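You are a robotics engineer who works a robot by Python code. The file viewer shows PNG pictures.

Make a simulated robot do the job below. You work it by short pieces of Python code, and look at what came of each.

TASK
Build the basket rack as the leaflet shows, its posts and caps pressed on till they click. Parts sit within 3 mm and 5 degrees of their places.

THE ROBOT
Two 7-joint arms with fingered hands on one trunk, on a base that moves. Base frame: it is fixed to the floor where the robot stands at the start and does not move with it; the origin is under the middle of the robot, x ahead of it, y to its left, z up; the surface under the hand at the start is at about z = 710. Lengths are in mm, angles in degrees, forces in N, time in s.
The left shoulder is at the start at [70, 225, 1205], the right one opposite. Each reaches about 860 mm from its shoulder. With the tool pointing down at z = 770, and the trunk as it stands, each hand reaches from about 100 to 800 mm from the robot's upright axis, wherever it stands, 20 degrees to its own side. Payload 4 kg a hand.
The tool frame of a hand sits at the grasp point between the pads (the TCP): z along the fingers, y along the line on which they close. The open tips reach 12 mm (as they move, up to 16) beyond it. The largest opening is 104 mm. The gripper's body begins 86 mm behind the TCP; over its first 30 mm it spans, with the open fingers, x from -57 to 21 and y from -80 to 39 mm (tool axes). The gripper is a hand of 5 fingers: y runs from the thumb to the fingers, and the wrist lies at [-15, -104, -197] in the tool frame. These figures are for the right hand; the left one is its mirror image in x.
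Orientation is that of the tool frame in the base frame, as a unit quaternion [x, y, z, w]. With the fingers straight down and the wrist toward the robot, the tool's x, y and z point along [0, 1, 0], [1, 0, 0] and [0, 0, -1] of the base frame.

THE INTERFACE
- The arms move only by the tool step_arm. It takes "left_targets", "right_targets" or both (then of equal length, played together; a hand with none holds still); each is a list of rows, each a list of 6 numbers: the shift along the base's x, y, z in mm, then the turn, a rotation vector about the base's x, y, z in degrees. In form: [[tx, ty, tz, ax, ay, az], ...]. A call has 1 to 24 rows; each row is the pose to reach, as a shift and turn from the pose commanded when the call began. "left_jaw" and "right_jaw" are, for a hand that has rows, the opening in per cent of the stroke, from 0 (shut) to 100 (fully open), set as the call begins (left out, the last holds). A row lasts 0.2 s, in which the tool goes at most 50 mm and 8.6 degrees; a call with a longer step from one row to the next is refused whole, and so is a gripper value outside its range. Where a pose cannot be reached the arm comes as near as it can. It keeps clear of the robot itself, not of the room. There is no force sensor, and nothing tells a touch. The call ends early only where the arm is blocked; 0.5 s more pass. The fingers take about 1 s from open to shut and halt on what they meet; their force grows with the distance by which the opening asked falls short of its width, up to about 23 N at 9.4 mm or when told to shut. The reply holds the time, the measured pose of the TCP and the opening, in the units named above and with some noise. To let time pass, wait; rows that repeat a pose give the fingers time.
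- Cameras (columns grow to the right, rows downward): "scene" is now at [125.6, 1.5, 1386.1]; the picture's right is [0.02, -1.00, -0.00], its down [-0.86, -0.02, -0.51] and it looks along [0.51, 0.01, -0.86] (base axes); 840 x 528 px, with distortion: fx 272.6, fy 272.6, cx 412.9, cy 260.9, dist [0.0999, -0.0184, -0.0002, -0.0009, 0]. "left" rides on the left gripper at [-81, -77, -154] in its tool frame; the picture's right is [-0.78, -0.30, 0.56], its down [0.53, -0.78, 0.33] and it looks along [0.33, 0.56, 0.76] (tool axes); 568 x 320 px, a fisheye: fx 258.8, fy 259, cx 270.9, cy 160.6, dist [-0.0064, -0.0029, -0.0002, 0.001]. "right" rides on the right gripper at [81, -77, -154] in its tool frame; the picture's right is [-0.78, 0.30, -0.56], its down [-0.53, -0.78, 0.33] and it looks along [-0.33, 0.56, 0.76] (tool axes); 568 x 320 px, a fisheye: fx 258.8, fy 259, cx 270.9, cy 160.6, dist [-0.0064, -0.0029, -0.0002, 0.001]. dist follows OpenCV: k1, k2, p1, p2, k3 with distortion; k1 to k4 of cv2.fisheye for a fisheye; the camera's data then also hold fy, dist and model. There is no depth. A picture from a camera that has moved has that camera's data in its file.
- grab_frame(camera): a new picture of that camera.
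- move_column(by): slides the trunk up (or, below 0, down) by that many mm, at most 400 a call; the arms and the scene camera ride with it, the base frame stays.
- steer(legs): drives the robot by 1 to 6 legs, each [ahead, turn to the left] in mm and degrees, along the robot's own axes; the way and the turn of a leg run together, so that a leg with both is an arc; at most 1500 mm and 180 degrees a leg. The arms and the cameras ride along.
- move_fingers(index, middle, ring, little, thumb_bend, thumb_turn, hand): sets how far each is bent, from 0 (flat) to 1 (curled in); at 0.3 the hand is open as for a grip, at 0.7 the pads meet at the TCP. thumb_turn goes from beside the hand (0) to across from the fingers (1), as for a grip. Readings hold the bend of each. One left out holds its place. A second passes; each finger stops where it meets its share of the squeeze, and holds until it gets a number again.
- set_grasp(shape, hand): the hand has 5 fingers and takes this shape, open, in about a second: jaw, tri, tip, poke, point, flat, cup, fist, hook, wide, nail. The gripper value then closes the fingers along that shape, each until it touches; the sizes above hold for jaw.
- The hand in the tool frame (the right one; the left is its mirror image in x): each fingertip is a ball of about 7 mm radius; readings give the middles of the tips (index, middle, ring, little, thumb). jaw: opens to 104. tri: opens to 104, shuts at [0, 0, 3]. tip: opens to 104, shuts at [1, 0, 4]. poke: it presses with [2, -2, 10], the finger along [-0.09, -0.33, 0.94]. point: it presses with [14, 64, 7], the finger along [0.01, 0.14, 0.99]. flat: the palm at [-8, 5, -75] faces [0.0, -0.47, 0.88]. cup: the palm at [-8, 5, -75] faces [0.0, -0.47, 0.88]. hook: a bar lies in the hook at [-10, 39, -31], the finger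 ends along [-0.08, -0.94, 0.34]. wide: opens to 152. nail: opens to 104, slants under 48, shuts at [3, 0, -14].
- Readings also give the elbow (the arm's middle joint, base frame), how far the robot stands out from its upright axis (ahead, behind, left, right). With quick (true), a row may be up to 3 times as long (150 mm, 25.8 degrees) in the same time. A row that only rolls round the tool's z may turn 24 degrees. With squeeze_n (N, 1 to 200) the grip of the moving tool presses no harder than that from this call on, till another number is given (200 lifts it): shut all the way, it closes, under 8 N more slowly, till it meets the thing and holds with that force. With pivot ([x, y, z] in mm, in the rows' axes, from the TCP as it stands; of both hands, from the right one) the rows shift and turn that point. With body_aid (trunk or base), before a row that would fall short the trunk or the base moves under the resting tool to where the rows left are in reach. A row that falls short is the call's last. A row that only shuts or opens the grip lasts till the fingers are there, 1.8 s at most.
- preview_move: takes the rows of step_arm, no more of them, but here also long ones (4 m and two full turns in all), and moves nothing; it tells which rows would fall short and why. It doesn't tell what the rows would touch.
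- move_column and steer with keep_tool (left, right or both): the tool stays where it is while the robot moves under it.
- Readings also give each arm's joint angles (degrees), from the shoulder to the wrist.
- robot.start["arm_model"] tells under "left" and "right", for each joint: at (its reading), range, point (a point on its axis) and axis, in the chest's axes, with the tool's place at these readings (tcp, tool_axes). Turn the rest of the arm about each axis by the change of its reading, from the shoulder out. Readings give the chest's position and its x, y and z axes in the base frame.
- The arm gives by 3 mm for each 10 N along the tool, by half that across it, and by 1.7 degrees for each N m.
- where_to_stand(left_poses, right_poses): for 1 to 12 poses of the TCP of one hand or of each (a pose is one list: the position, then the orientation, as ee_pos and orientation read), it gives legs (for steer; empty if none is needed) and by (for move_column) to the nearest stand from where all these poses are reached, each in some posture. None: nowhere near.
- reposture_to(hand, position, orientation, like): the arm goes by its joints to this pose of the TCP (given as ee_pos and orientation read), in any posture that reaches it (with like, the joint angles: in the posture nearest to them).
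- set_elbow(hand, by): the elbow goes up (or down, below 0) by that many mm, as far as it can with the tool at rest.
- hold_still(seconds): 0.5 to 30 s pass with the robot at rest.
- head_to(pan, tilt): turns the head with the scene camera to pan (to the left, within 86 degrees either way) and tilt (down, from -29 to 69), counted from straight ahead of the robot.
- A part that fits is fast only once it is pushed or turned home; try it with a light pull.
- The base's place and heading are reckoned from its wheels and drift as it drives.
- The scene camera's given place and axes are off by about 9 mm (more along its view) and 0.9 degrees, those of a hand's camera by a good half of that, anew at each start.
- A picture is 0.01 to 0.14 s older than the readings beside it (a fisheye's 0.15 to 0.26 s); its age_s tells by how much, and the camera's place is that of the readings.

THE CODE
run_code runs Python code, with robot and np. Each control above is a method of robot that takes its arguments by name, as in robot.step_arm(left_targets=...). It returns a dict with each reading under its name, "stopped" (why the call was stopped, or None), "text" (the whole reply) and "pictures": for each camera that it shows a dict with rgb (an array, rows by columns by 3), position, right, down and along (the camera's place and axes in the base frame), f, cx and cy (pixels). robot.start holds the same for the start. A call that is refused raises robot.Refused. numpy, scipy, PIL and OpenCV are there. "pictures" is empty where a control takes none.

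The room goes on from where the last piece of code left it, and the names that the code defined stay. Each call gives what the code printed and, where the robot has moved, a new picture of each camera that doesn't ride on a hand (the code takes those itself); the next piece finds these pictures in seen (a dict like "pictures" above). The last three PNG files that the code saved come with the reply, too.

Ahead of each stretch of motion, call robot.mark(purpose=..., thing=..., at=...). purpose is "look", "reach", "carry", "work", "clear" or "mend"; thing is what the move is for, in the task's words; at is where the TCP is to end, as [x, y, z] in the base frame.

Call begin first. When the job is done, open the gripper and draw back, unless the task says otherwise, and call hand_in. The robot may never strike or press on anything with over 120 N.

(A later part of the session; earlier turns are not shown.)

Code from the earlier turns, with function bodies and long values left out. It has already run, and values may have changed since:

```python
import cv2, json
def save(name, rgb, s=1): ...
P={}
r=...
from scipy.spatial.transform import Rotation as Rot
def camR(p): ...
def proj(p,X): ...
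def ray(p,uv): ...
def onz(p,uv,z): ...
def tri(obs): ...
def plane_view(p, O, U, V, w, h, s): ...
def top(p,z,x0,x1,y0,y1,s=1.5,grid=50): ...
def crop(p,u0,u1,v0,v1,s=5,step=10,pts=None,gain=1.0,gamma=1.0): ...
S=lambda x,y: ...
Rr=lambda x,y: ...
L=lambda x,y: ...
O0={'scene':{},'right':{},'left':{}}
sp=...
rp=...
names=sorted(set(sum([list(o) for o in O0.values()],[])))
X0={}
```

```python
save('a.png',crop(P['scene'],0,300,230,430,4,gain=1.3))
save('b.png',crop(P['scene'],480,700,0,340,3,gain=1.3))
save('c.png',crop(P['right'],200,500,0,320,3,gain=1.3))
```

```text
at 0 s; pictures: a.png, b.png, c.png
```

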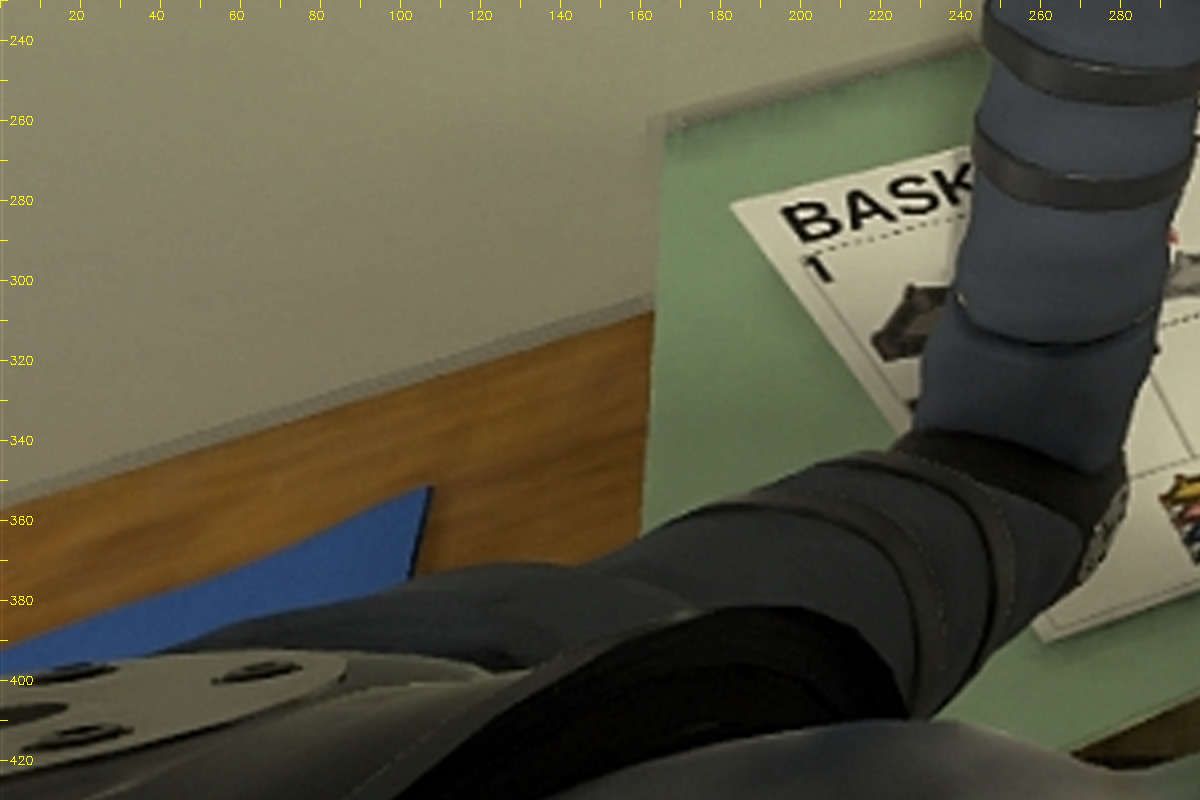

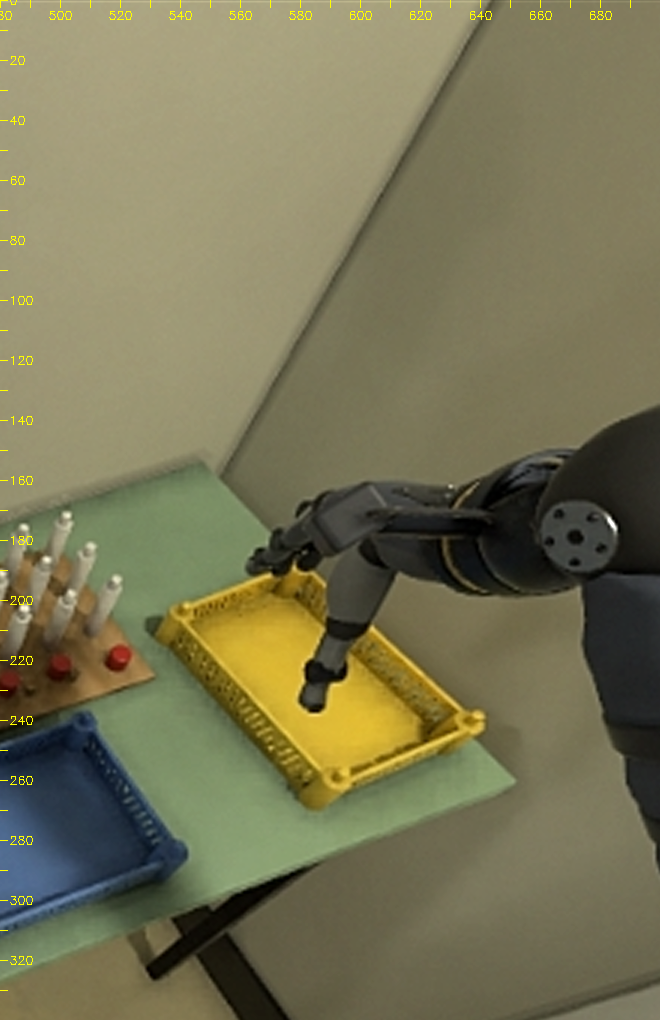

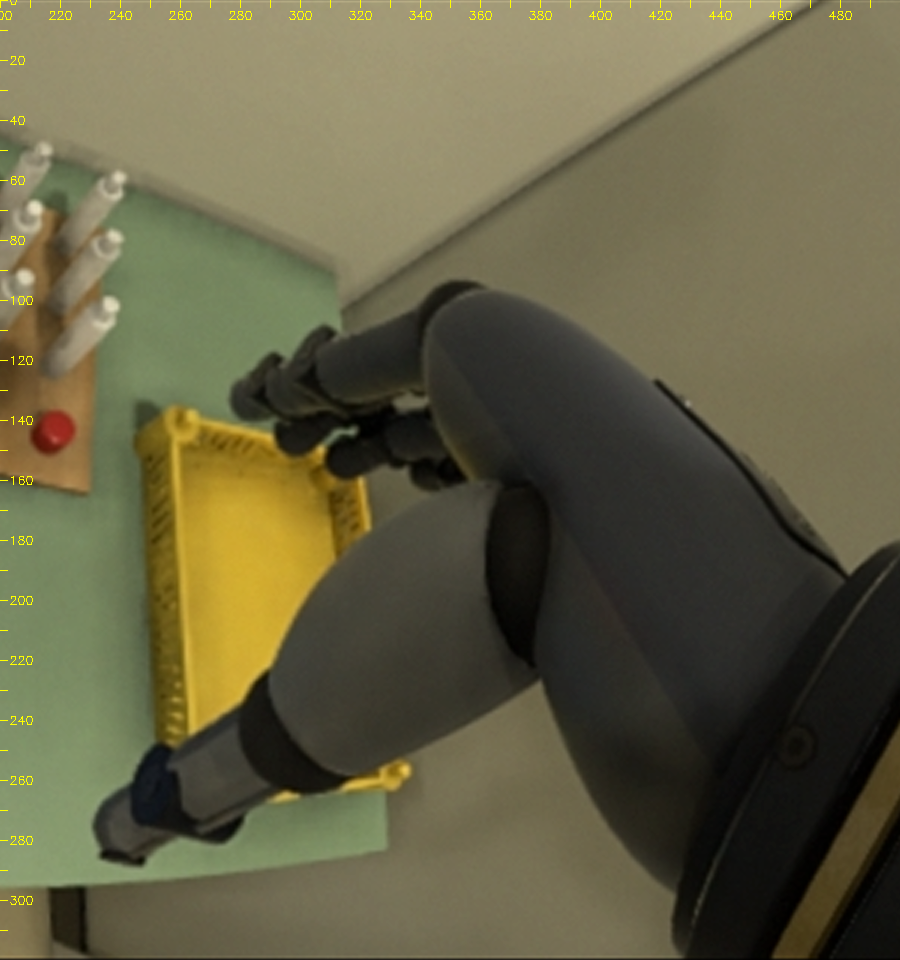

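```python
from scipy.optimize import least_squares
O0['scene'].update(tBR=(480+202/3,462/3),tFR=(480+515/3,781/3),yBL=(480+184/3,608/3),yFR=(480+479/3,716/3))
O0['right'].update(tBR=(200+336/3,274/3),tFR=(200+387/3,849/3),yBL=(200+188/3,415/3),yFR=(200+402/3,768/3))
def adj(p,x):
    q=dict(p); R=camR(p)@Rot.from_rotvec(np.radians(x[3:6])).as_matrix()
    q['position']=p['position']+camR(p)@x[:3]; q['right'],q['down'],q['along']=R.T
    return q
names=[n for n in sorted(set(sum([list(o) for o in O0.values()],[]))) if sum(n in O0[c] for c in O0)>1 or n[0] in 'gk']
for n in names:
    if n not in X0:
        ob=[(P[c],O0[c][n]) for c in O0 if n in O0[c]]
        X0[n]=tri(ob)[0] if len(ob)>1 else onz(ob[0][0],ob[0][1],772)
cams=['scene','left','right']
def f(x):
    r=[]; X=dict(zip(names,x[21:].reshape(-1,3)))
    for i,c in enumerate(cams):
        q=adj(P[c],x[6*i:6*i+6]); ns=[n for n in names if n in O0[c]]
        r+=list(((proj(q,[X[n] for n in ns])-np.array([O0[c][n] for n in ns]))/0.4).ravel())
        sg=(6,0.55) if c=='scene' else (3.3,0.3)
        r+=list(x[6*i:6*i+3]/sg[0])+list(x[6*i+3:6*i+6]/sg[1])
    for n in names:
        if n[0]=='p': r.append((X[n][2]-x[18])/0.2)
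        if n[0] in 'gbky': r.append((X[n][2]-x[19])/0.2)
        if n[0]=='t': r.append((X[n][2]-x[20])/0.2)
    return np.array(r)
x0=np.r_[np.zeros(18),808,772,715,np.concatenate([X0[n] for n in names])]
sol=least_squares(f,x0,loss='soft_l1'); x=sol.x
print(x[:18].reshape(3,6).round(2),x[18:21],np.sqrt(np.mean(sol.fun**2)))
X1=dict(zip(names,x[21:].reshape(-1,3)))
Q={c:adj(P[c],x[6*i:6*i+6]) for i,c in enumerate(cams)}
d=X1['tBR']-X1['tFR']; print('heading',np.degrees(np.arctan2(d[1],d[0])),np.linalg.norm(d))
zt=x[20]
tBL=onz(Q['scene'],(668/4,230+130/4),zt); d=tBL-X1['tBR']; H=np.degrees(np.arctan2(d[1],d[0]))-90; print('heading2',H,np.linalg.norm(d))
def TF(X,H=H):
    return Rot.from_euler('z',-H,degrees=True).apply(X)
for n in names: print(n,X1[n].round(1),TF(X1[n]).round(1))
print('tBL',TF(tBL))
print('floor line',TF(onz(Q['scene'],[(1,357),(162,307.5)],0)))
# room corner
n1=np.cross(*ray(Q['scene'],[(480+222/3,475/3),(480+490/3,5/3)])); n2=np.cross(*ray(Q['right'],[(200+345/3,311/3),(200+812/3,5/3)]))
for z in (750,1100):
    A=np.array([n1[:2],n2[:2]]); b=np.array([n1@Q['scene']['position']-n1[2]*z,n2@Q['right']['position']-n2[2]*z]); print('corner',TF(np.r_[np.linalg.solve(A,b),z]))
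print('leaf TL',TF(onz(Q['scene'],(729/4,230+204/4),X1['leafTR'][2])),'BL',TF(onz(Q['scene'],(1047/4,230+643/4),zt+5)),'BR',TF(onz(Q['scene'],(438.7,331),zt+5)))
print('front edge',TF(onz(Q['scene'],[(268,418),(450,336)],zt)))
```

```text
[[ 5.74  1.66 -2.99  0.12 -0.2  -0.14]
 [-2.13 -1.69 -2.88 -0.11  0.19 -0.38]
 [-7.28  0.2   3.63 -0.4   0.54  0.12]] [810.13788282 775.5718896  735.50595951] 0.6923049453419226
heading 22.063385742289494 456.2791868717331
heading2 22.76923531014714 1189.6370457116361
bBL [479.7 -61.9 775.6] [ 418.3 -242.7  775.6]
bBR [ 559.6 -251.1  775.6] [ 418.9 -448.1  775.6]
bFL [ 351.3 -116.1  775.6] [ 279.  -243.   775.6]
bFR [ 431.2 -304.9  775.6] [ 279.6 -448.   775.6]
foot [489.7   2.2 730.8] [ 452.4 -187.5  730.8]
gBL [650.  159.8 775.6] [ 661.2 -104.2  775.6]
gBR [736.  -27.8 775.6] [ 667.9 -310.5  775.6]
gFL [520.3 101.9 775.6] [ 519.1 -107.4  775.6]
gFR [609.8 -87.2 775.6] [ 528.5 -316.4  775.6]
kBR [635.5 208.6 775.6] [666.7 -53.6 775.6]
kFR [509.7 156.7 775.6] [530.7 -52.8 775.6]
leafTR [451.8 -13.9 977.8] [ 411.2 -187.7  977.8]
p00 [ 639.6 -154.3  810.1] [ 530.1 -389.8  810.1]
p01 [ 657.5 -198.4  810.1] [ 529.5 -437.4  810.1]
p02 [ 675.1 -242.6  810.1] [ 528.6 -485.   810.1]
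p03 [ 694.2 -286.7  810.1] [ 529.2 -533.1  810.1]
p10 [ 682.  -136.6  810.1] [ 576.  -389.9  810.1]
p11 [ 700.8 -181.   810.1] [ 576.1 -438.1  810.1]
p12 [ 718.8 -225.1  810.1] [ 575.7 -485.8  810.1]
p13 [ 736.4 -269.3  810.1] [ 574.8 -533.4  810.1]
p20 [ 725.2 -119.4  810.1] [ 622.4 -390.7  810.1]
p21 [ 743.4 -164.   810.1] [ 622.  -438.9  810.1]
p22 [ 761.  -207.8  810.1] [ 621.2 -486.2  810.1]
p23 [ 779.2 -252.1  810.1] [ 620.9 -534.   810.1]
tBR [ 948.2 -449.2  735.5] [ 700.4 -781.2  735.5]
tFR [ 525.3 -620.6  735.5] [ 244.2 -775.6  735.5]
wBL [737.3 -83.8 737.5] [ 647.4 -362.6  737.5]
wFL [ 561.8 -155.5  737. ] [ 457.8 -360.8  737. ]
wFR [ 636.7 -339.5  736.8] [ 455.7 -559.5  736.8]
yBL [ 691.5 -362.2  775.6] [ 497.4 -601.6  775.6]
yFR [ 566.  -578.4  775.6] [ 298.  -752.4  775.6]
tBL [700.43964045 408.43977195 735.50595951]
floor line [[1080.59145326 1535.7688236     0.        ]
 [1084.3885214   936.31139565    0.        ]]
corner [ 727.00328506 -857.31598961  750.        ]
corner [ 709.15129211 -839.9104905  1100.        ]
leaf TL [436.57666691 215.66310844 977.77747181] BL [290.65565102 217.2813628  740.50595951] BR [ 265.72725952 -176.29774722  740.50595951]
front edge [[ 236.81851733  211.65392313  735.50595951]
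 [ 246.51854014 -197.37337056  735.50595951]]
at 0 s; pictures: none, as the robot has not moved
```

```python
import time
rs=[robot.grab_frame(camera='right') for _ in range(8)]
print(rs[0].keys())
print(np.array([r['right_ee_pos'] for r in rs]))
print(np.array([r['right_orientation'] for r in rs]))
print(np.array([r['pictures']['right']['position'] for r in rs]))
print(np.array([r['pictures']['right']['along'] for r in rs]))
print([r['time_s'] for r in rs])
ims=np.array([r['pictures']['right']['rgb'] for r in rs]).astype(float); print('noise',ims[:,100:300,50:250].std(0).mean())
r=robot.preview_move(right_targets=[[-100,180,0,0,0,45]]); print(r['text']); print(r.keys())
import datetime; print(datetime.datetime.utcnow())
```

```text
dict_keys(['stopped', 'text', 'taken', 'pictures'])
Traceback (most recent call last):
  File "code7", line 5, in <module>
    print(np.array([r['right_ee_pos'] for r in rs]))
                    ~^^^^^^^^^^^^^^^^
KeyError: 'right_ee_pos'
at 0 s; pictures: none, as the robot has not moved
```

```python
print(rs[0]['text'],rs[0]['taken'])
print(np.array([r['pictures']['right']['position'] for r in rs]))
print(np.array([r['pictures']['right']['along'] for r in rs]))
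ims=np.array([r['pictures']['right']['rgb'] for r in rs]).astype(float); print('noise',ims[:,100:300,50:250].std(0).mean())
r=robot.preview_move(right_targets=[[-100,180,0,0,0,45]]); print(r['text']); print(r.keys())
print([m for m in dir(robot) if not m.startswith('_')])
```

```text
taken 
[[ 423.9 -246.6 1110.2]
 [ 423.9 -246.6 1110.2]
 [ 423.9 -246.6 1110.2]
 [ 423.9 -246.6 1110.2]
 [ 423.9 -246.6 1110.2]
 [ 423.9 -246.6 1110.2]
 [ 423.9 -246.6 1110.2]
 [ 423.9 -246.6 1110.2]]
[[ 0.5565 -0.3333 -0.761 ]
 [ 0.5565 -0.3333 -0.761 ]
 [ 0.5565 -0.3333 -0.761 ]
 [ 0.5565 -0.3333 -0.761 ]
 [ 0.5565 -0.3333 -0.761 ]
 [ 0.5565 -0.3333 -0.761 ]
 [ 0.5565 -0.3333 -0.761 ]
 [ 0.5565 -0.3333 -0.761 ]]
noise 2.0094754359080964
every row is in reach
right fingertips at the last pose, as now bent (base frame): [[437.0, -102.0, 953.0], [450.0, -113.0, 952.0], [462.0, -125.0, 956.0], [471.0, -137.0, 975.0], [359.0, -189.0, 954.0]]
dict_keys(['stopped', 'text', 'every row is in reach', 'right fingertips at the last pose, as now bent (base frame)', 'pictures'])
['Refused', 'start']
at 0 s; pictures: scene
```

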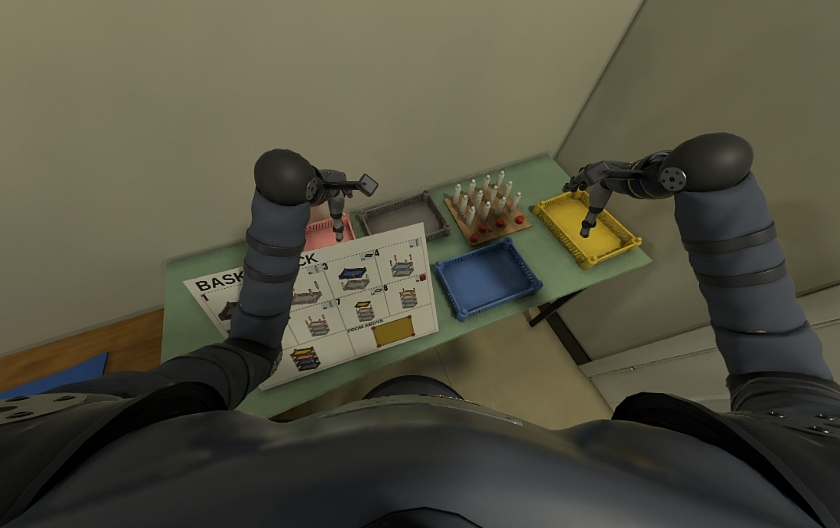

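```python
from scipy.spatial.transform import Slerp
RD=dict(robot.start)
LOG=[]; FR=[]
def upd(r):
    for k,v in r.items():
        if k not in('pictures',): RD[k]=v
    LOG.append({k:v for k,v in r.items() if k!='pictures'})
    if r.get('stopped'): print('STOPPED:',r['stopped'])
    return r
def pose(h): return np.array(RD[h+'_ee_pos'],float),Rot.from_quat(RD[h+'_orientation'])
def snap(c,n=4,tag=''):
    ps=[robot.grab_frame(camera=c)['pictures'][c] for _ in range(n)]
    p=dict(ps[-1]); p['rgb']=np.clip(np.mean([q['rgb'] for q in ps],0)+.5,0,255).astype(np.uint8)
    p['cam']=c; p['tag']=tag; p['id']=len(FR); p['rd']=dict(RD); FR.append(p); return p
R0=Rot.from_matrix(np.array([[0,1,0],[1,0,0],[0,0,-1.]]).T)
def ease(n):
    t=np.arange(1,n+1)/n; return 0.35*t+0.65*(t*t*(3-2*t))
for c in cams: snap(c,6,'start')
robot.mark(purpose='reach',thing='basket rack parts',at=[430,-150,1095])
r=upd(robot.move_column(by=140))
s=ease(7); rows=[[-70*k,178*k,0,0,0,22*k] for k in s]
r=upd(robot.step_arm(right_targets=rows)); print(r['text']); print(r['pictures'].keys())
for c in cams: snap(c,4,'up')
save('a.png',crop(FR[-3],150,480,180,420,4,gain=1.3)); save('b.png',crop(FR[-1],0,568,0,320,2.5,gain=1.2,step=20))
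```

```text
time_s: 4.1
left_ee_pos: [493.5, 162.3, 1078.3]
left_orientation: [0.707, 0.708, 0.0, 0.0]
left_gripper_width: 103.8
left_shape: jaw
left_bend: [0.3, 0.3, 0.3, 0.3, 0.3, 0.97]
left_fingertips: [[-6.1, 57.6, 3.5], [11.0, 59.4, 3.7], [28.5, 60.2, 0.6], [43.3, 56.9, -18.7], [-0.1, -59.3, 2.4]]
left_joint angles: [21.1, 10.6, -16.4, 125.4, 5.6, -107.0, 20.4]
left_elbow: [203.5, 280.7, 1047.1]
right_ee_pos: [431.9, -148.5, 1093.2]
right_orientation: [0.559, 0.829, -0.002, 0.001]
right_gripper_width: 103.1
right_shape: jaw
right_bend: [0.3, 0.3, 0.3, 0.3, 0.3, 0.97]
right_fingertips: [[5.7, 57.9, 3.3], [-11.5, 58.9, 3.9], [-28.3, 59.3, -0.1], [-43.5, 57.5, -19.0], [0.1, -58.7, 1.6]]
right_joint angles: [24.6, 34.1, -26.2, 136.3, 35.2, -99.0, 27.9]
right_elbow: [203.7, -402.3, 1099.5]
right joints allow a turn about the tool's z of: [30.0, -230.0]
trunk travel left (down, up): [-840.0, 100.0]
robot x, y, heading: [2.3, 1.6, 0.2]
stands out: [570.0, 270.0, 343.0, 478.0]
chest position: [0.4, 0.4, 1344.4]
chest axes: [[1.0, 0.0, -0.0002], [0.0, 1.0, 0.0], [0.0002, 0.0, 1.0]]
head pan, tilt: [1.2, 59.5]
dict_keys([])
at 4 s; pictures: scene, a.png, b.png
```

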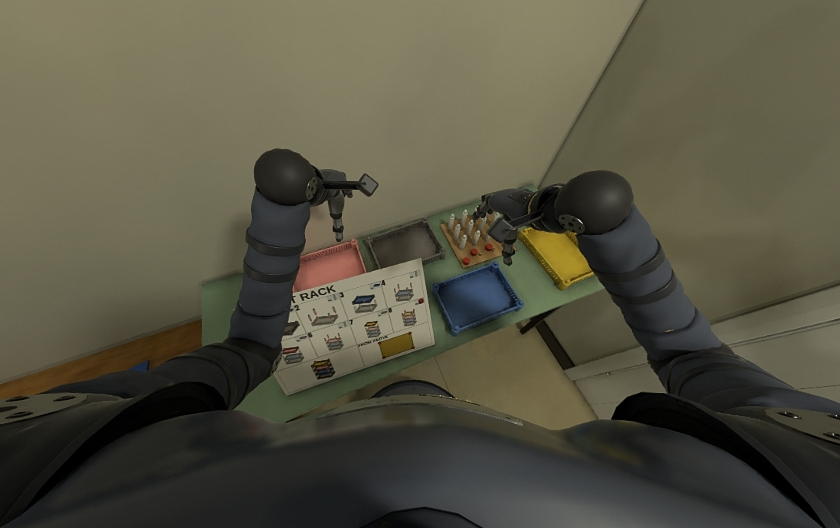

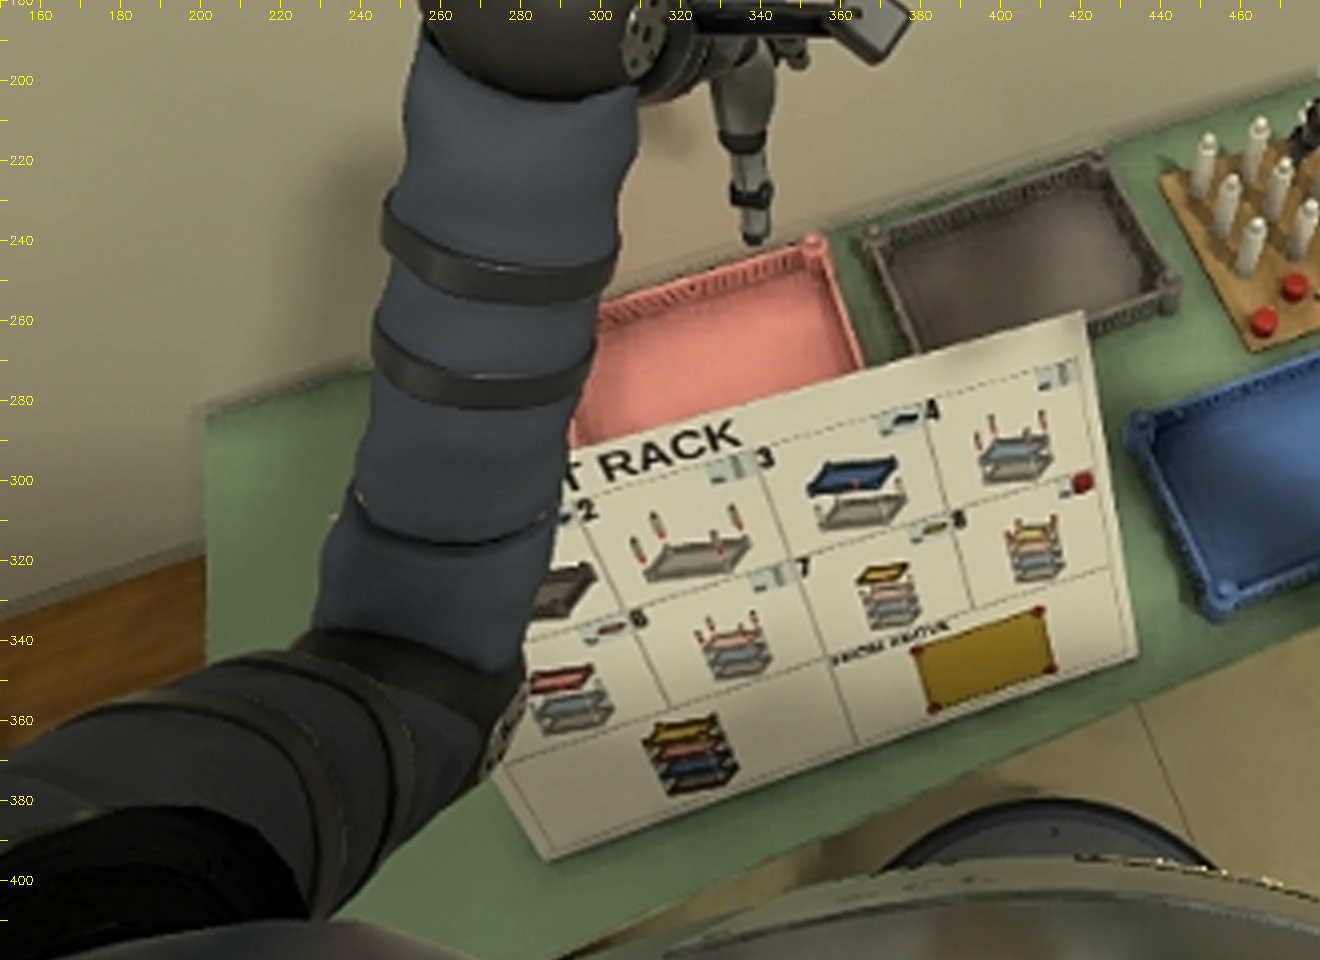

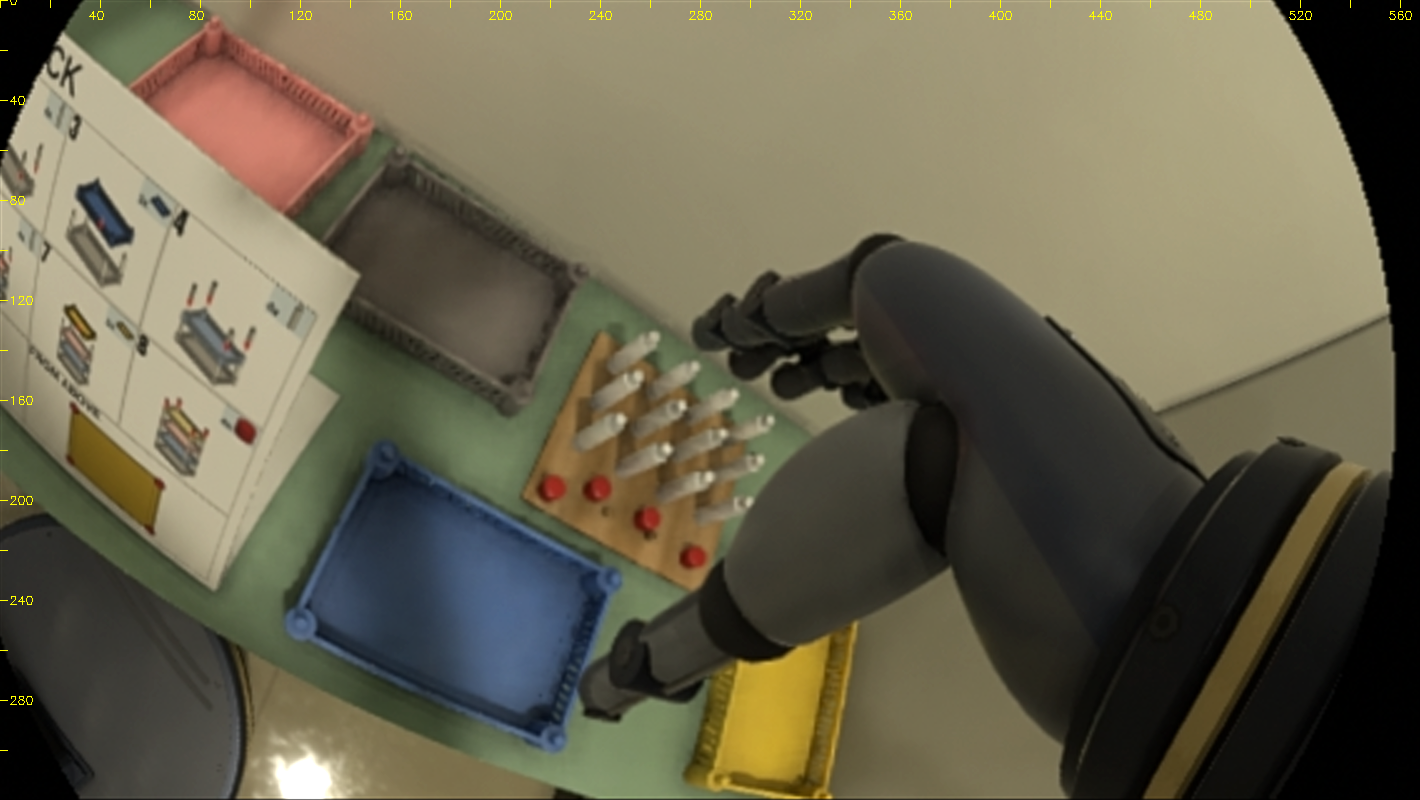

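```python
save('a.png',crop(FR[3],340,560,180,340,6,gain=1.3))
save('b.png',crop(FR[5],60,340,0,310,4,gain=1.3))
save('c.png',crop(FR[4],200,560,0,320,4,gain=1.3))
```

```text
at 4 s; pictures: a.png, b.png, c.png
```

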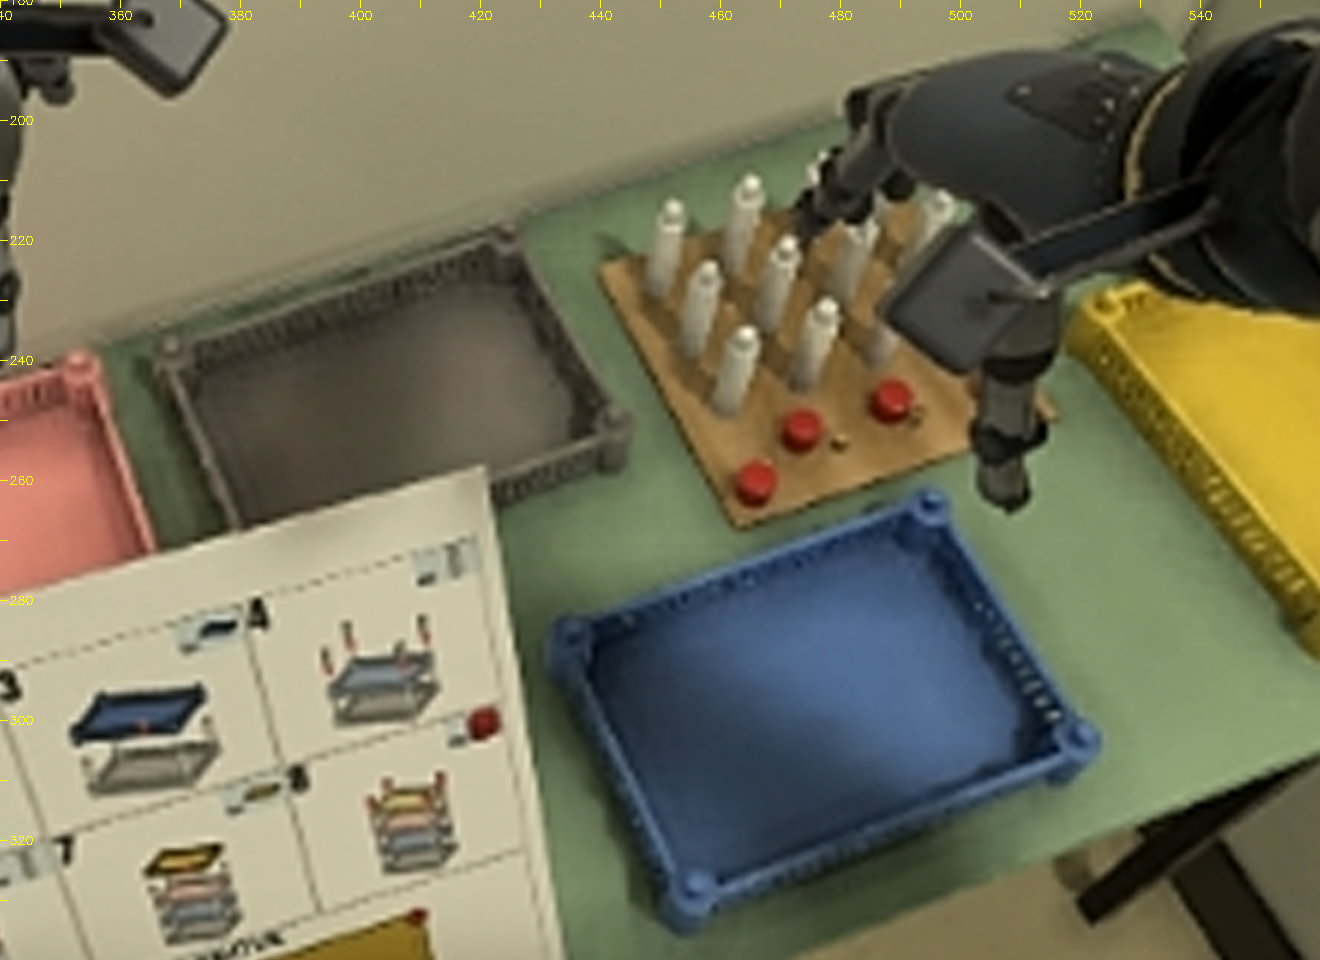

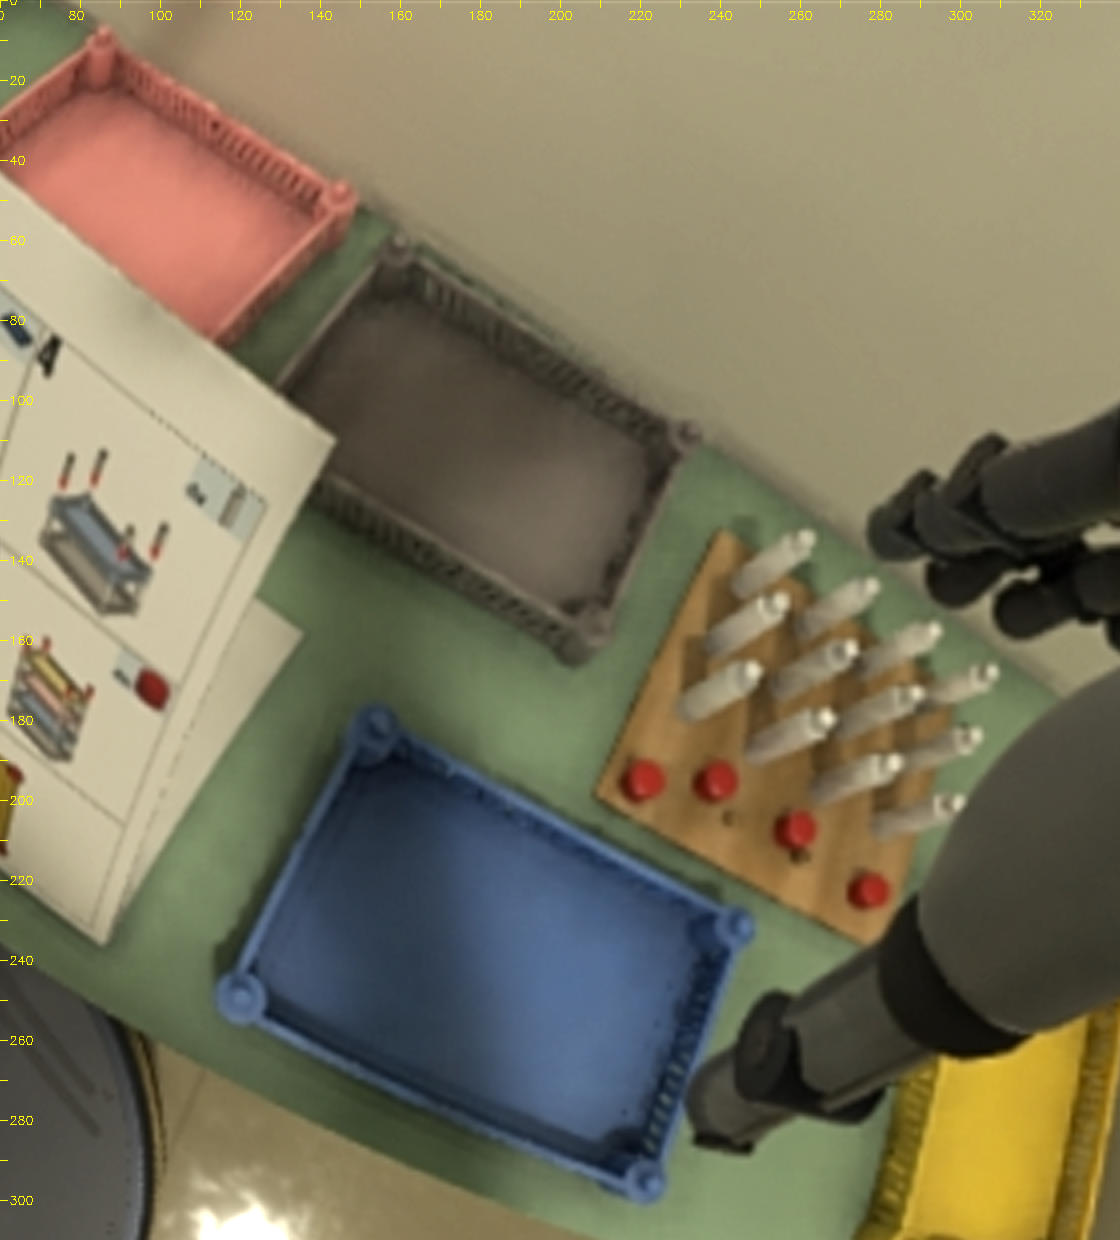

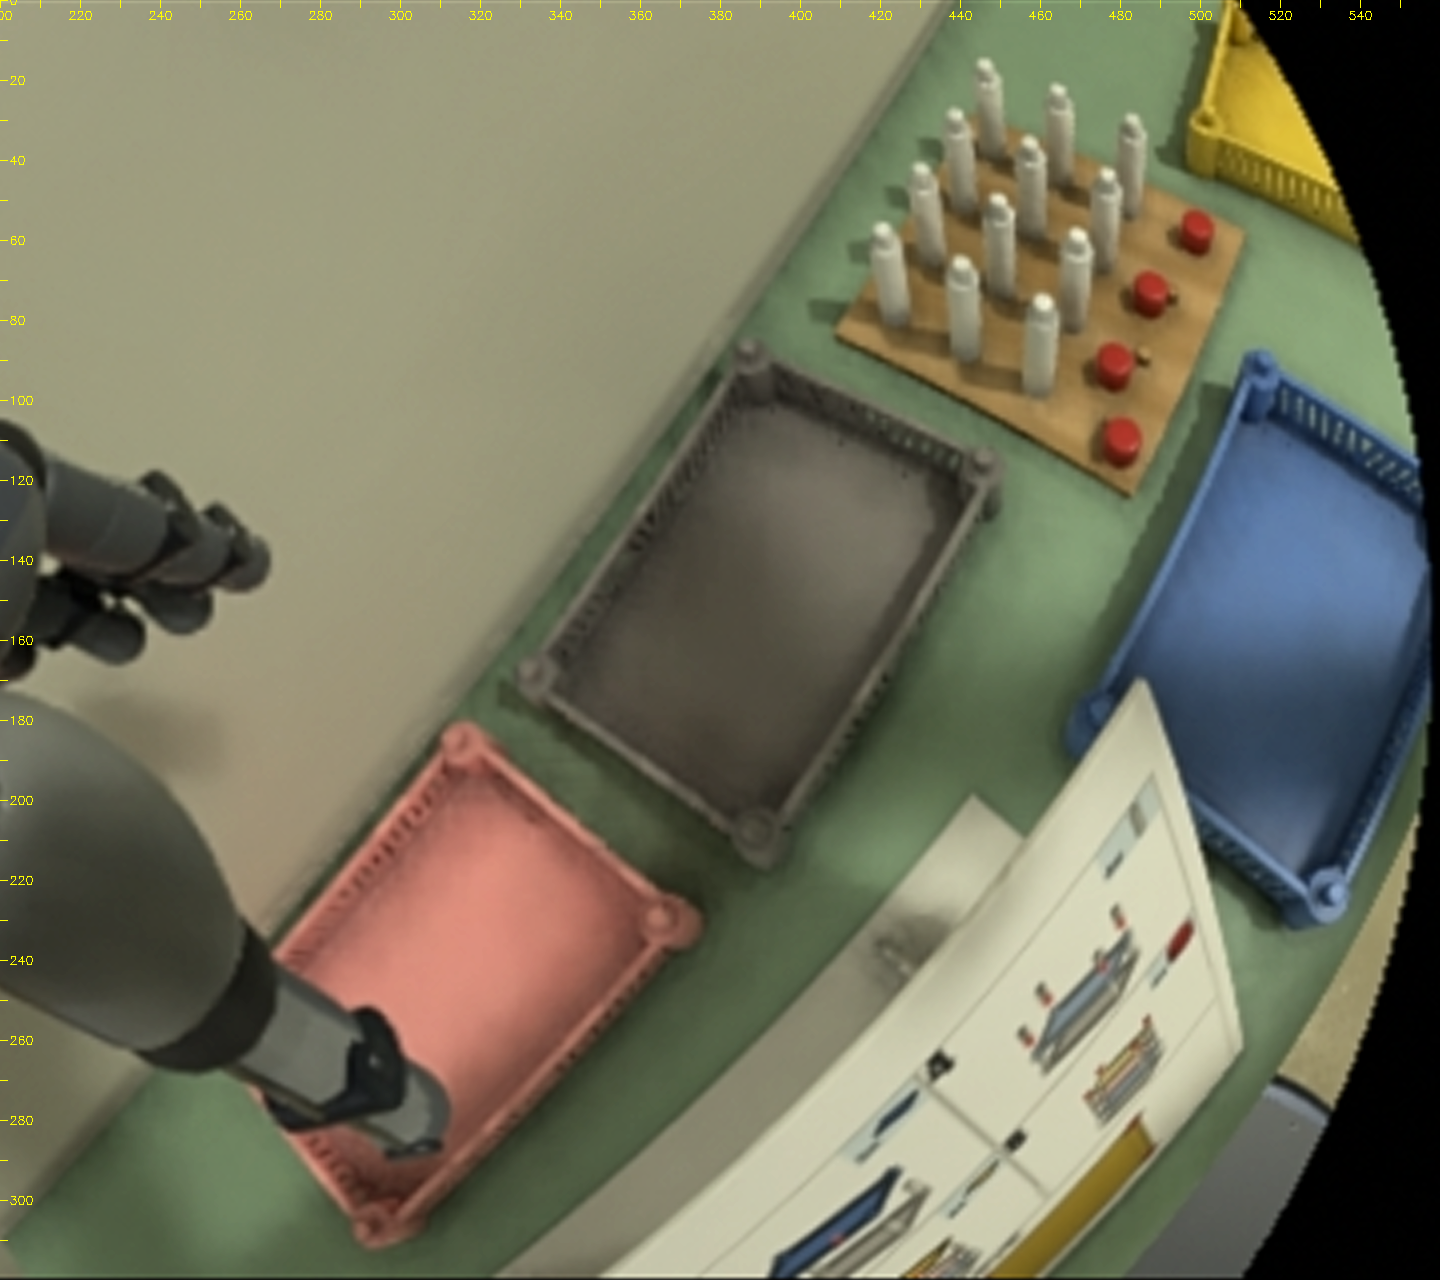

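```python
OB={0:O0['scene'],1:O0['left'],2:O0['right']}
def put(fid,u0,v0,s,**kw):
    OB.setdefault(fid,{})
    for k,v in kw.items(): OB[fid][k]=(u0+v[0]/s,v0+v[1]/s)
put(3,340,180,6,p20=(673,207),p21=(751,182),p10=(709,268),p11=(788,243),p00=(746,334),p01=(827,306),gBR=(507,230),gFR=(613,419),gBL=(172,345),kBR=(80,360),bBL=(570,631),bBR=(931,500),bFR=(1083,735),bFL=(694,883),wBL=(600,267),wFL=(739,527),leafTR=(484,467))
put(5,60,0,4,p20=(806,538),p21=(871,585),p22=(934,629),p23=(990,671),p10=(779,600),p11=(850,649),p12=(915,693),p13=(974,735),p00=(752,669),p01=(827,717),p02=(894,763),gBR=(689,431),gFR=(594,618),gBL=(401,240),kBR=(341,189),kBL=(104,35),bBL=(377,724),bBR=(739,924),bFR=(648,1182),bFL=(241,997),wBL=(721,528),wFL=(594,795),leafTR=(336,439),foot=(303,634),leafBR=(104,945))
put(4,200,0,4,p20=(882,230),p21=(920,169),p22=(954,115),p23=(984,65),p10=(961,263),p11=(997,201),p12=(1029,143),p13=(1058,91),p00=(1043,301),p01=(1077,235),p02=(1107,175),p03=(1131,121),gBR=(747,348),gFR=(985,459),gBL=(531,674),gFL=(755,829),kBR=(459,740),kFR=(660,916),kFL=(372,1229),bBR=(1261,360),bFL=(1331,891),wBL=(836,333),wFL=(1131,492),wFR=(1244,233),leafTR=(1145,680),foot=(975,794),yBL=(1205,117),leafBR=(1243,1047))
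MC={c:np.zeros(6) for c in cams}
def cal(p): return adj(p,MC[p['cam']])
def BA(OB,groups,X,extra=None,verbose=True,wts={}):
    cnt={}
    for o in OB.values():
        for n in o: cnt[n]=cnt.get(n,0)+1
    grp=lambda n: next((i for i,g in enumerate(groups) if g(n)),None)
    names=[n for n in sorted(cnt) if cnt[n]>1 or grp(n) is not None]
    for n in names:
        if n not in X:
            ob=[(cal(FR[i]),OB[i][n]) for i in OB if n in OB[i]]
            X[n]=tri(ob)[0] if len(ob)>1 else onz(ob[0][0],ob[0][1],770)
    G=len(groups)
    def f(x):
        r=[]; Y=dict(zip(names,x[18+G:].reshape(-1,3)))
        for i,o in OB.items():
            ci=cams.index(FR[i]['cam']); q=adj(FR[i],x[6*ci:6*ci+6]); ns=[n for n in names if n in o]
            r+=list(((proj(q,[Y[n] for n in ns])-np.array([o[n] for n in ns]))/0.35*wts.get(i,1)).ravel())
        for i,c in enumerate(cams):
            sg=(6,0.55) if c=='scene' else (3.3,0.3)
            r+=list(x[6*i:6*i+3]/sg[0])+list(x[6*i+3:6*i+6]/sg[1])
        for n in names:
            if grp(n) is not None: r.append((Y[n][2]-x[18+grp(n)])/0.2)
        return np.array(r)
    x0=np.r_[np.concatenate([MC[c] for c in cams]),[np.mean([X[n][2] for n in names if grp(n)==g]) for g in range(G)],np.concatenate([X[n] for n in names])]
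    sol=least_squares(f,x0,loss='soft_l1'); x=sol.x
    for i,c in enumerate(cams): MC[c]=x[6*i:6*i+6].copy()
    X.update(zip(names,x[18+G:].reshape(-1,3)))
    C=np.linalg.inv(sol.jac.T@sol.jac); sd=np.sqrt(np.diag(C))
    if verbose: print(x[:18].reshape(3,6).round(2),'\nsd',sd[:18].reshape(3,6).round(2),'\nz',x[18:18+G].round(1),sd[18:18+G].round(1),'rms',np.sqrt(np.mean(sol.fun**2)))
    return names
groups=[lambda n:n[0]=='p',lambda n:n[0] in 'gbky',lambda n:n[0]=='t',lambda n:n[0]=='w']
names=BA(OB,groups,X1)
H=22.5
for n in names: print(n,X1[n].round(1),TF(X1[n],H).round(1))
pl=[(cal(FR[0]),[(480+222/3,475/3),(480+490/3,5/3)]),(cal(FR[2]),[(200+345/3,311/3),(200+812/3,5/3)]),(cal(FR[5]),[(1160/2.5,412/2.5),(1385/2.5,316/2.5)])]
for z in (750,1100):
    ns=[np.cross(*ray(q,uv)) for q,uv in pl]; ns=[n/np.linalg.norm(n) for n in ns]
    A=np.array([n[:2] for n in ns]); b=np.array([n@q['position']-n[2]*z for n,(q,_) in zip(ns,pl)]); s_=np.linalg.lstsq(A,b,rcond=None); print('corner',TF(np.r_[s_[0],z],H),s_[1],[round(n[2],3) for n in ns])
```

```text
[[  2.85   8.22 -30.01  -0.57   0.26   0.2 ]
 [  1.32   4.5  -10.93  -0.29   0.25   0.16]
 [ -2.44  17.16  -0.33  -0.84   1.15   0.15]] 
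sd [[2.71 3.11 3.15 0.15 0.17 0.21]
 [2.56 2.88 3.33 0.18 0.13 0.19]
 [2.7  2.47 2.73 0.17 0.17 0.19]] 
z [796.3 758.8 719.3 718.5] [3.5 3.6 5.4 3.7] rms 1.1196619861397767
bBL [469.9 -69.  758.7] [ 407.7 -243.6  758.7]
bBR [ 553.  -267.6  758.7] [ 408.5 -458.9  758.7]
bFL [ 336.2 -124.3  758.8] [ 263.  -243.5  758.8]
bFR [ 417.3 -323.4  758.8] [ 261.8 -458.5  758.8]
foot [480.7  -3.  711.6] [ 442.9 -186.7  711.6]
gBL [649.  160.8 758.8] [661.1 -99.8 758.8]
gBR [738.2 -35.6 758.7] [ 668.4 -315.4  758.7]
gFL [514.1 101.7 758.8] [ 513.9 -102.8  758.8]
gFR [605.1 -96.3 758.8] [ 522.2 -320.6  758.8]
kBL [554.4 407.2 758.8] [668.  164.1 758.8]
kBR [636.6 213.  758.8] [669.6 -46.8 758.8]
kFL [418.5 357.1 758.8] [523.3 169.8 758.8]
kFR [503.1 159.9 758.8] [525.9 -44.8 758.8]
leafBR [298.  -64.2 718.3] [ 250.7 -173.3  718.3]
leafTR [440.6 -16.6 977.9] [ 400.7 -183.9  977.9]
p00 [ 636.2 -166.9  796.3] [ 524.  -397.6  796.3]
p01 [ 654.9 -213.2  796.3] [ 523.5 -447.6  796.3]
p02 [ 673.  -259.7  796.3] [ 522.4 -497.4  796.3]
p03 [ 692.6 -305.8  796.3] [ 522.9 -547.6  796.3]
p10 [ 680.6 -148.7  796.3] [ 571.9 -397.9  796.3]
p11 [ 699.6 -195.3  796.3] [ 571.6 -448.2  796.3]
p12 [ 718.3 -241.6  796.3] [ 571.1 -498.1  796.3]
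p13 [ 736.2 -288.   796.3] [ 570.  -547.8  796.3]
p20 [ 725.4 -131.   796.2] [ 620.  -398.6  796.2]
p21 [ 744.3 -177.7  796.3] [ 619.6 -449.   796.3]
p22 [ 762.5 -223.7  796.3] [ 618.9 -498.5  796.3]
p23 [ 781.  -269.9  796.3] [ 618.3 -548.3  796.3]
tBR [ 954.5 -477.6  719.3] [ 699.1 -806.5  719.3]
tFR [ 513.3 -657.4  719.3] [ 222.6 -803.8  719.3]
wBL [740.  -94.4 718.5] [ 647.5 -370.4  718.5]
wFL [ 555.3 -168.3  718.5] [ 448.6 -368.   718.5]
wFR [ 632.7 -361.7  718.5] [ 446.1 -576.3  718.5]
yBL [ 690.5 -386.   758.7] [ 490.3 -620.9  758.7]
yFR [ 557.8 -615.2  758.7] [ 279.9 -781.8  758.7]
corner [ 707.62041454 -864.70658465  750.        ] [5.96874812] [np.float64(-0.001), np.float64(0.005), np.float64(0.007)]
corner [ 706.3979051  -861.06403087 1100.        ] [0.09812188] [np.float64(-0.001), np.float64(0.005), np.float64(0.007)]
at 4 s; pictures: none, as the robot has not moved
```

```python
for i,o in OB.items():
    q=cal(FR[i]); ns=[n for n in names if n in o]
    e=proj(q,[X1[n] for n in ns])-np.array([o[n] for n in ns])
    print(i,FR[i]['cam'],FR[i]['position'],FR[i]['age_s'],'rms',np.sqrt((e**2).mean()).round(2),'mean',e.mean(0).round(2),[(n,tuple(v.round(1))) for n,v in zip(ns,e) if np.abs(v).max()>1.0])
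for c in cams:
    p=robot.grab_frame(camera=c)['pictures'][c]; print(c,p['position'],p['along'],p['age_s'], np.abs(p['rgb'].astype(float)-FR[3+cams.index(c)]['rgb']).mean())
```

```text
0 scene [ 125.6    1.5 1386.1] 0.047 rms 0.35 mean [ 0.05 -0.09] [('gBL', (np.float64(0.1), np.float64(-1.0))), ('gFR', (np.float64(-0.2), np.float64(-1.4)))]
1 left [ 416.9   80.4 1092.9] 0.216 rms 0.48 mean [ 0.23 -0.07] [('gBL', (np.float64(1.7), np.float64(0.4))), ('gFR', (np.float64(-0.1), np.float64(1.3)))]
2 right [ 423.9 -246.6 1110.2] 0.242 rms 0.31 mean [-0.07  0.  ] [('bFL', (np.float64(0.3), np.float64(-1.2)))]
3 scene [ 125.7    1.6 1525.6] 0.022 rms 0.22 mean [-0.04  0.04] []
5 right [ 330.3 -101.1 1247.2] 0.251 rms 0.39 mean [ 0.11 -0.01] [('gFR', (np.float64(1.9), np.float64(0.4)))]
4 left [ 417.4   78.6 1232.6] 0.191 rms 0.43 mean [-0.13  0.02] [('gBL', (np.float64(-0.3), np.float64(-1.1))), ('gFL', (np.float64(-0.6), np.float64(1.2))), ('kFR', (np.float64(-1.1), np.float64(0.2))), ('yBL', (np.float64(0.0), np.float64(-1.3)))]
scene [ 125.7    1.6 1525.6] [ 0.5072  0.011  -0.8617] 0.022 0.6454695767195767
left [ 417.4   78.6 1232.6] [ 0.5559  0.3346 -0.761 ] 0.191 10.048364143192488
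right [ 330.3 -101.1 1247.2] [ 0.6394 -0.1078 -0.7612] 0.251 5.55625
at 4 s; pictures: none, as the robot has not moved
```

```python
def flow(a,b):
    ga=cv2.cvtColor(a,cv2.COLOR_RGB2GRAY); gb=cv2.cvtColor(b,cv2.COLOR_RGB2GRAY)
    gb=np.clip(gb*(ga.mean()/gb.mean()),0,255).astype(np.uint8)
    pts=cv2.goodFeaturesToTrack(ga,150,0.03,6); q,st,_=cv2.calcOpticalFlowPyrLK(ga,gb,pts,None,winSize=(15,15))
    return np.median((q-pts)[st==1],0)
for c in ['left','right']:
    old=FR[3+cams.index(c)]['rgb']
    for k in range(4):
        p=robot.grab_frame(camera=c)['pictures'][c]; print(c,old.mean((0,1)).round(1),p['rgb'].mean((0,1)).round(1),flow(old,p['rgb']),p['age_s'])
```

```text
left [85.8 85.  69.8] [90.9 90.1 74.1] [ 0.00178528 -0.00101089] 0.191
left [85.8 85.  69.8] [86.8 86.  70.6] [-0.00091553 -0.00344086] 0.191
left [85.8 85.  69.8] [89.4 88.6 72.8] [-0.0002594  -0.00218582] 0.191
left [85.8 85.  69.8] [85.4 84.7 69.5] [ 0.00062561 -0.00358582] 0.191
right [86.  81.6 64.8] [83.4 79.  62.7] [ 1.04904175e-05 -1.89208984e-03] 0.251
right [86.  81.6 64.8] [75.4 71.4 56.4] [0.00096774 0.00256348] 0.251
right [86.  81.6 64.8] [87.8 83.2 66.1] [-0.00141144  0.00118256] 0.251
right [86.  81.6 64.8] [78.1 74.  58.6] [0.00034142 0.0017395 ] 0.251
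at 4 s; pictures: none, as the robot has not moved
```

```python
# nominal mount from readings
MOUNT={}
for h in ['left','right']:
    ts=[];Rs=[]
    for p in FR:
        if p['cam']==h:
            t=np.array(p['rd'][h+'_ee_pos']);R=Rot.from_quat(p['rd'][h+'_orientation'])
            ts.append(R.inv().apply(p['position']-t)); Rs.append(R.inv().as_matrix()@camR(p))
    print(h,np.round(ts,1),np.mean(Rs,0).T.round(4))
def tipsW(p,h):
    rd=p['rd']; return np.array(rd[h+'_ee_pos'])+Rot.from_quat(rd[h+'_orientation']).apply(rd[h+'_fingertips'])
def drawballs(im,q,Xs,rad,u0,v0,s,col):
    for X in Xs:
        d=X-q['position']; d/=np.linalg.norm(d); a=np.cross(d,[0.3,0.2,1]); a/=np.linalg.norm(a); b=np.cross(d,a)
        th=np.linspace(0,2*np.pi,40); uv=(proj(q,X+rad*(np.cos(th)[:,None]*a+np.sin(th)[:,None]*b))-[u0,v0])*s
        cv2.polylines(im,[np.round(uv*16).astype(np.int32)],True,col,1,cv2.LINE_AA,4)
out=[]
for i,h in [(5,'right'),(4,'left')]:
    im=crop(FR[i],200,360,100,310,4.5,gain=1.6)
    drawballs(im,FR[i],tipsW(FR[i],h),7,200,100,4.5,(0,255,255)); drawballs(im,cal(FR[i]),tipsW(FR[i],h),7,200,100,4.5,(255,0,0)); out.append(im)
save('a.png',np.hstack(out))
im=crop(FR[3],300,560,160,290,6,gain=1.6)
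for h in ['left','right']:
    drawballs(im,FR[3],tipsW(FR[3],h),7,300,160,6,(0,255,255)); drawballs(im,cal(FR[3]),tipsW(FR[3],h),7,300,160,6,(255,0,0))
save('b.png',im)
```

```text
left [[ -81.8  -75.9 -154.5]
 [ -83.6  -76.2 -154.3]] [[-0.7759 -0.2969  0.5566]
 [ 0.5358 -0.7758  0.3331]
 [ 0.3329  0.5567  0.7611]]
right [[  81.3  -76.2 -154.4]
 [  81.4  -76.8 -154.1]] [[-0.7756  0.2967 -0.5571]
 [-0.5354 -0.7766  0.3319]
 [-0.3342  0.5557  0.7612]]
at 4 s; pictures: a.png, b.png
```

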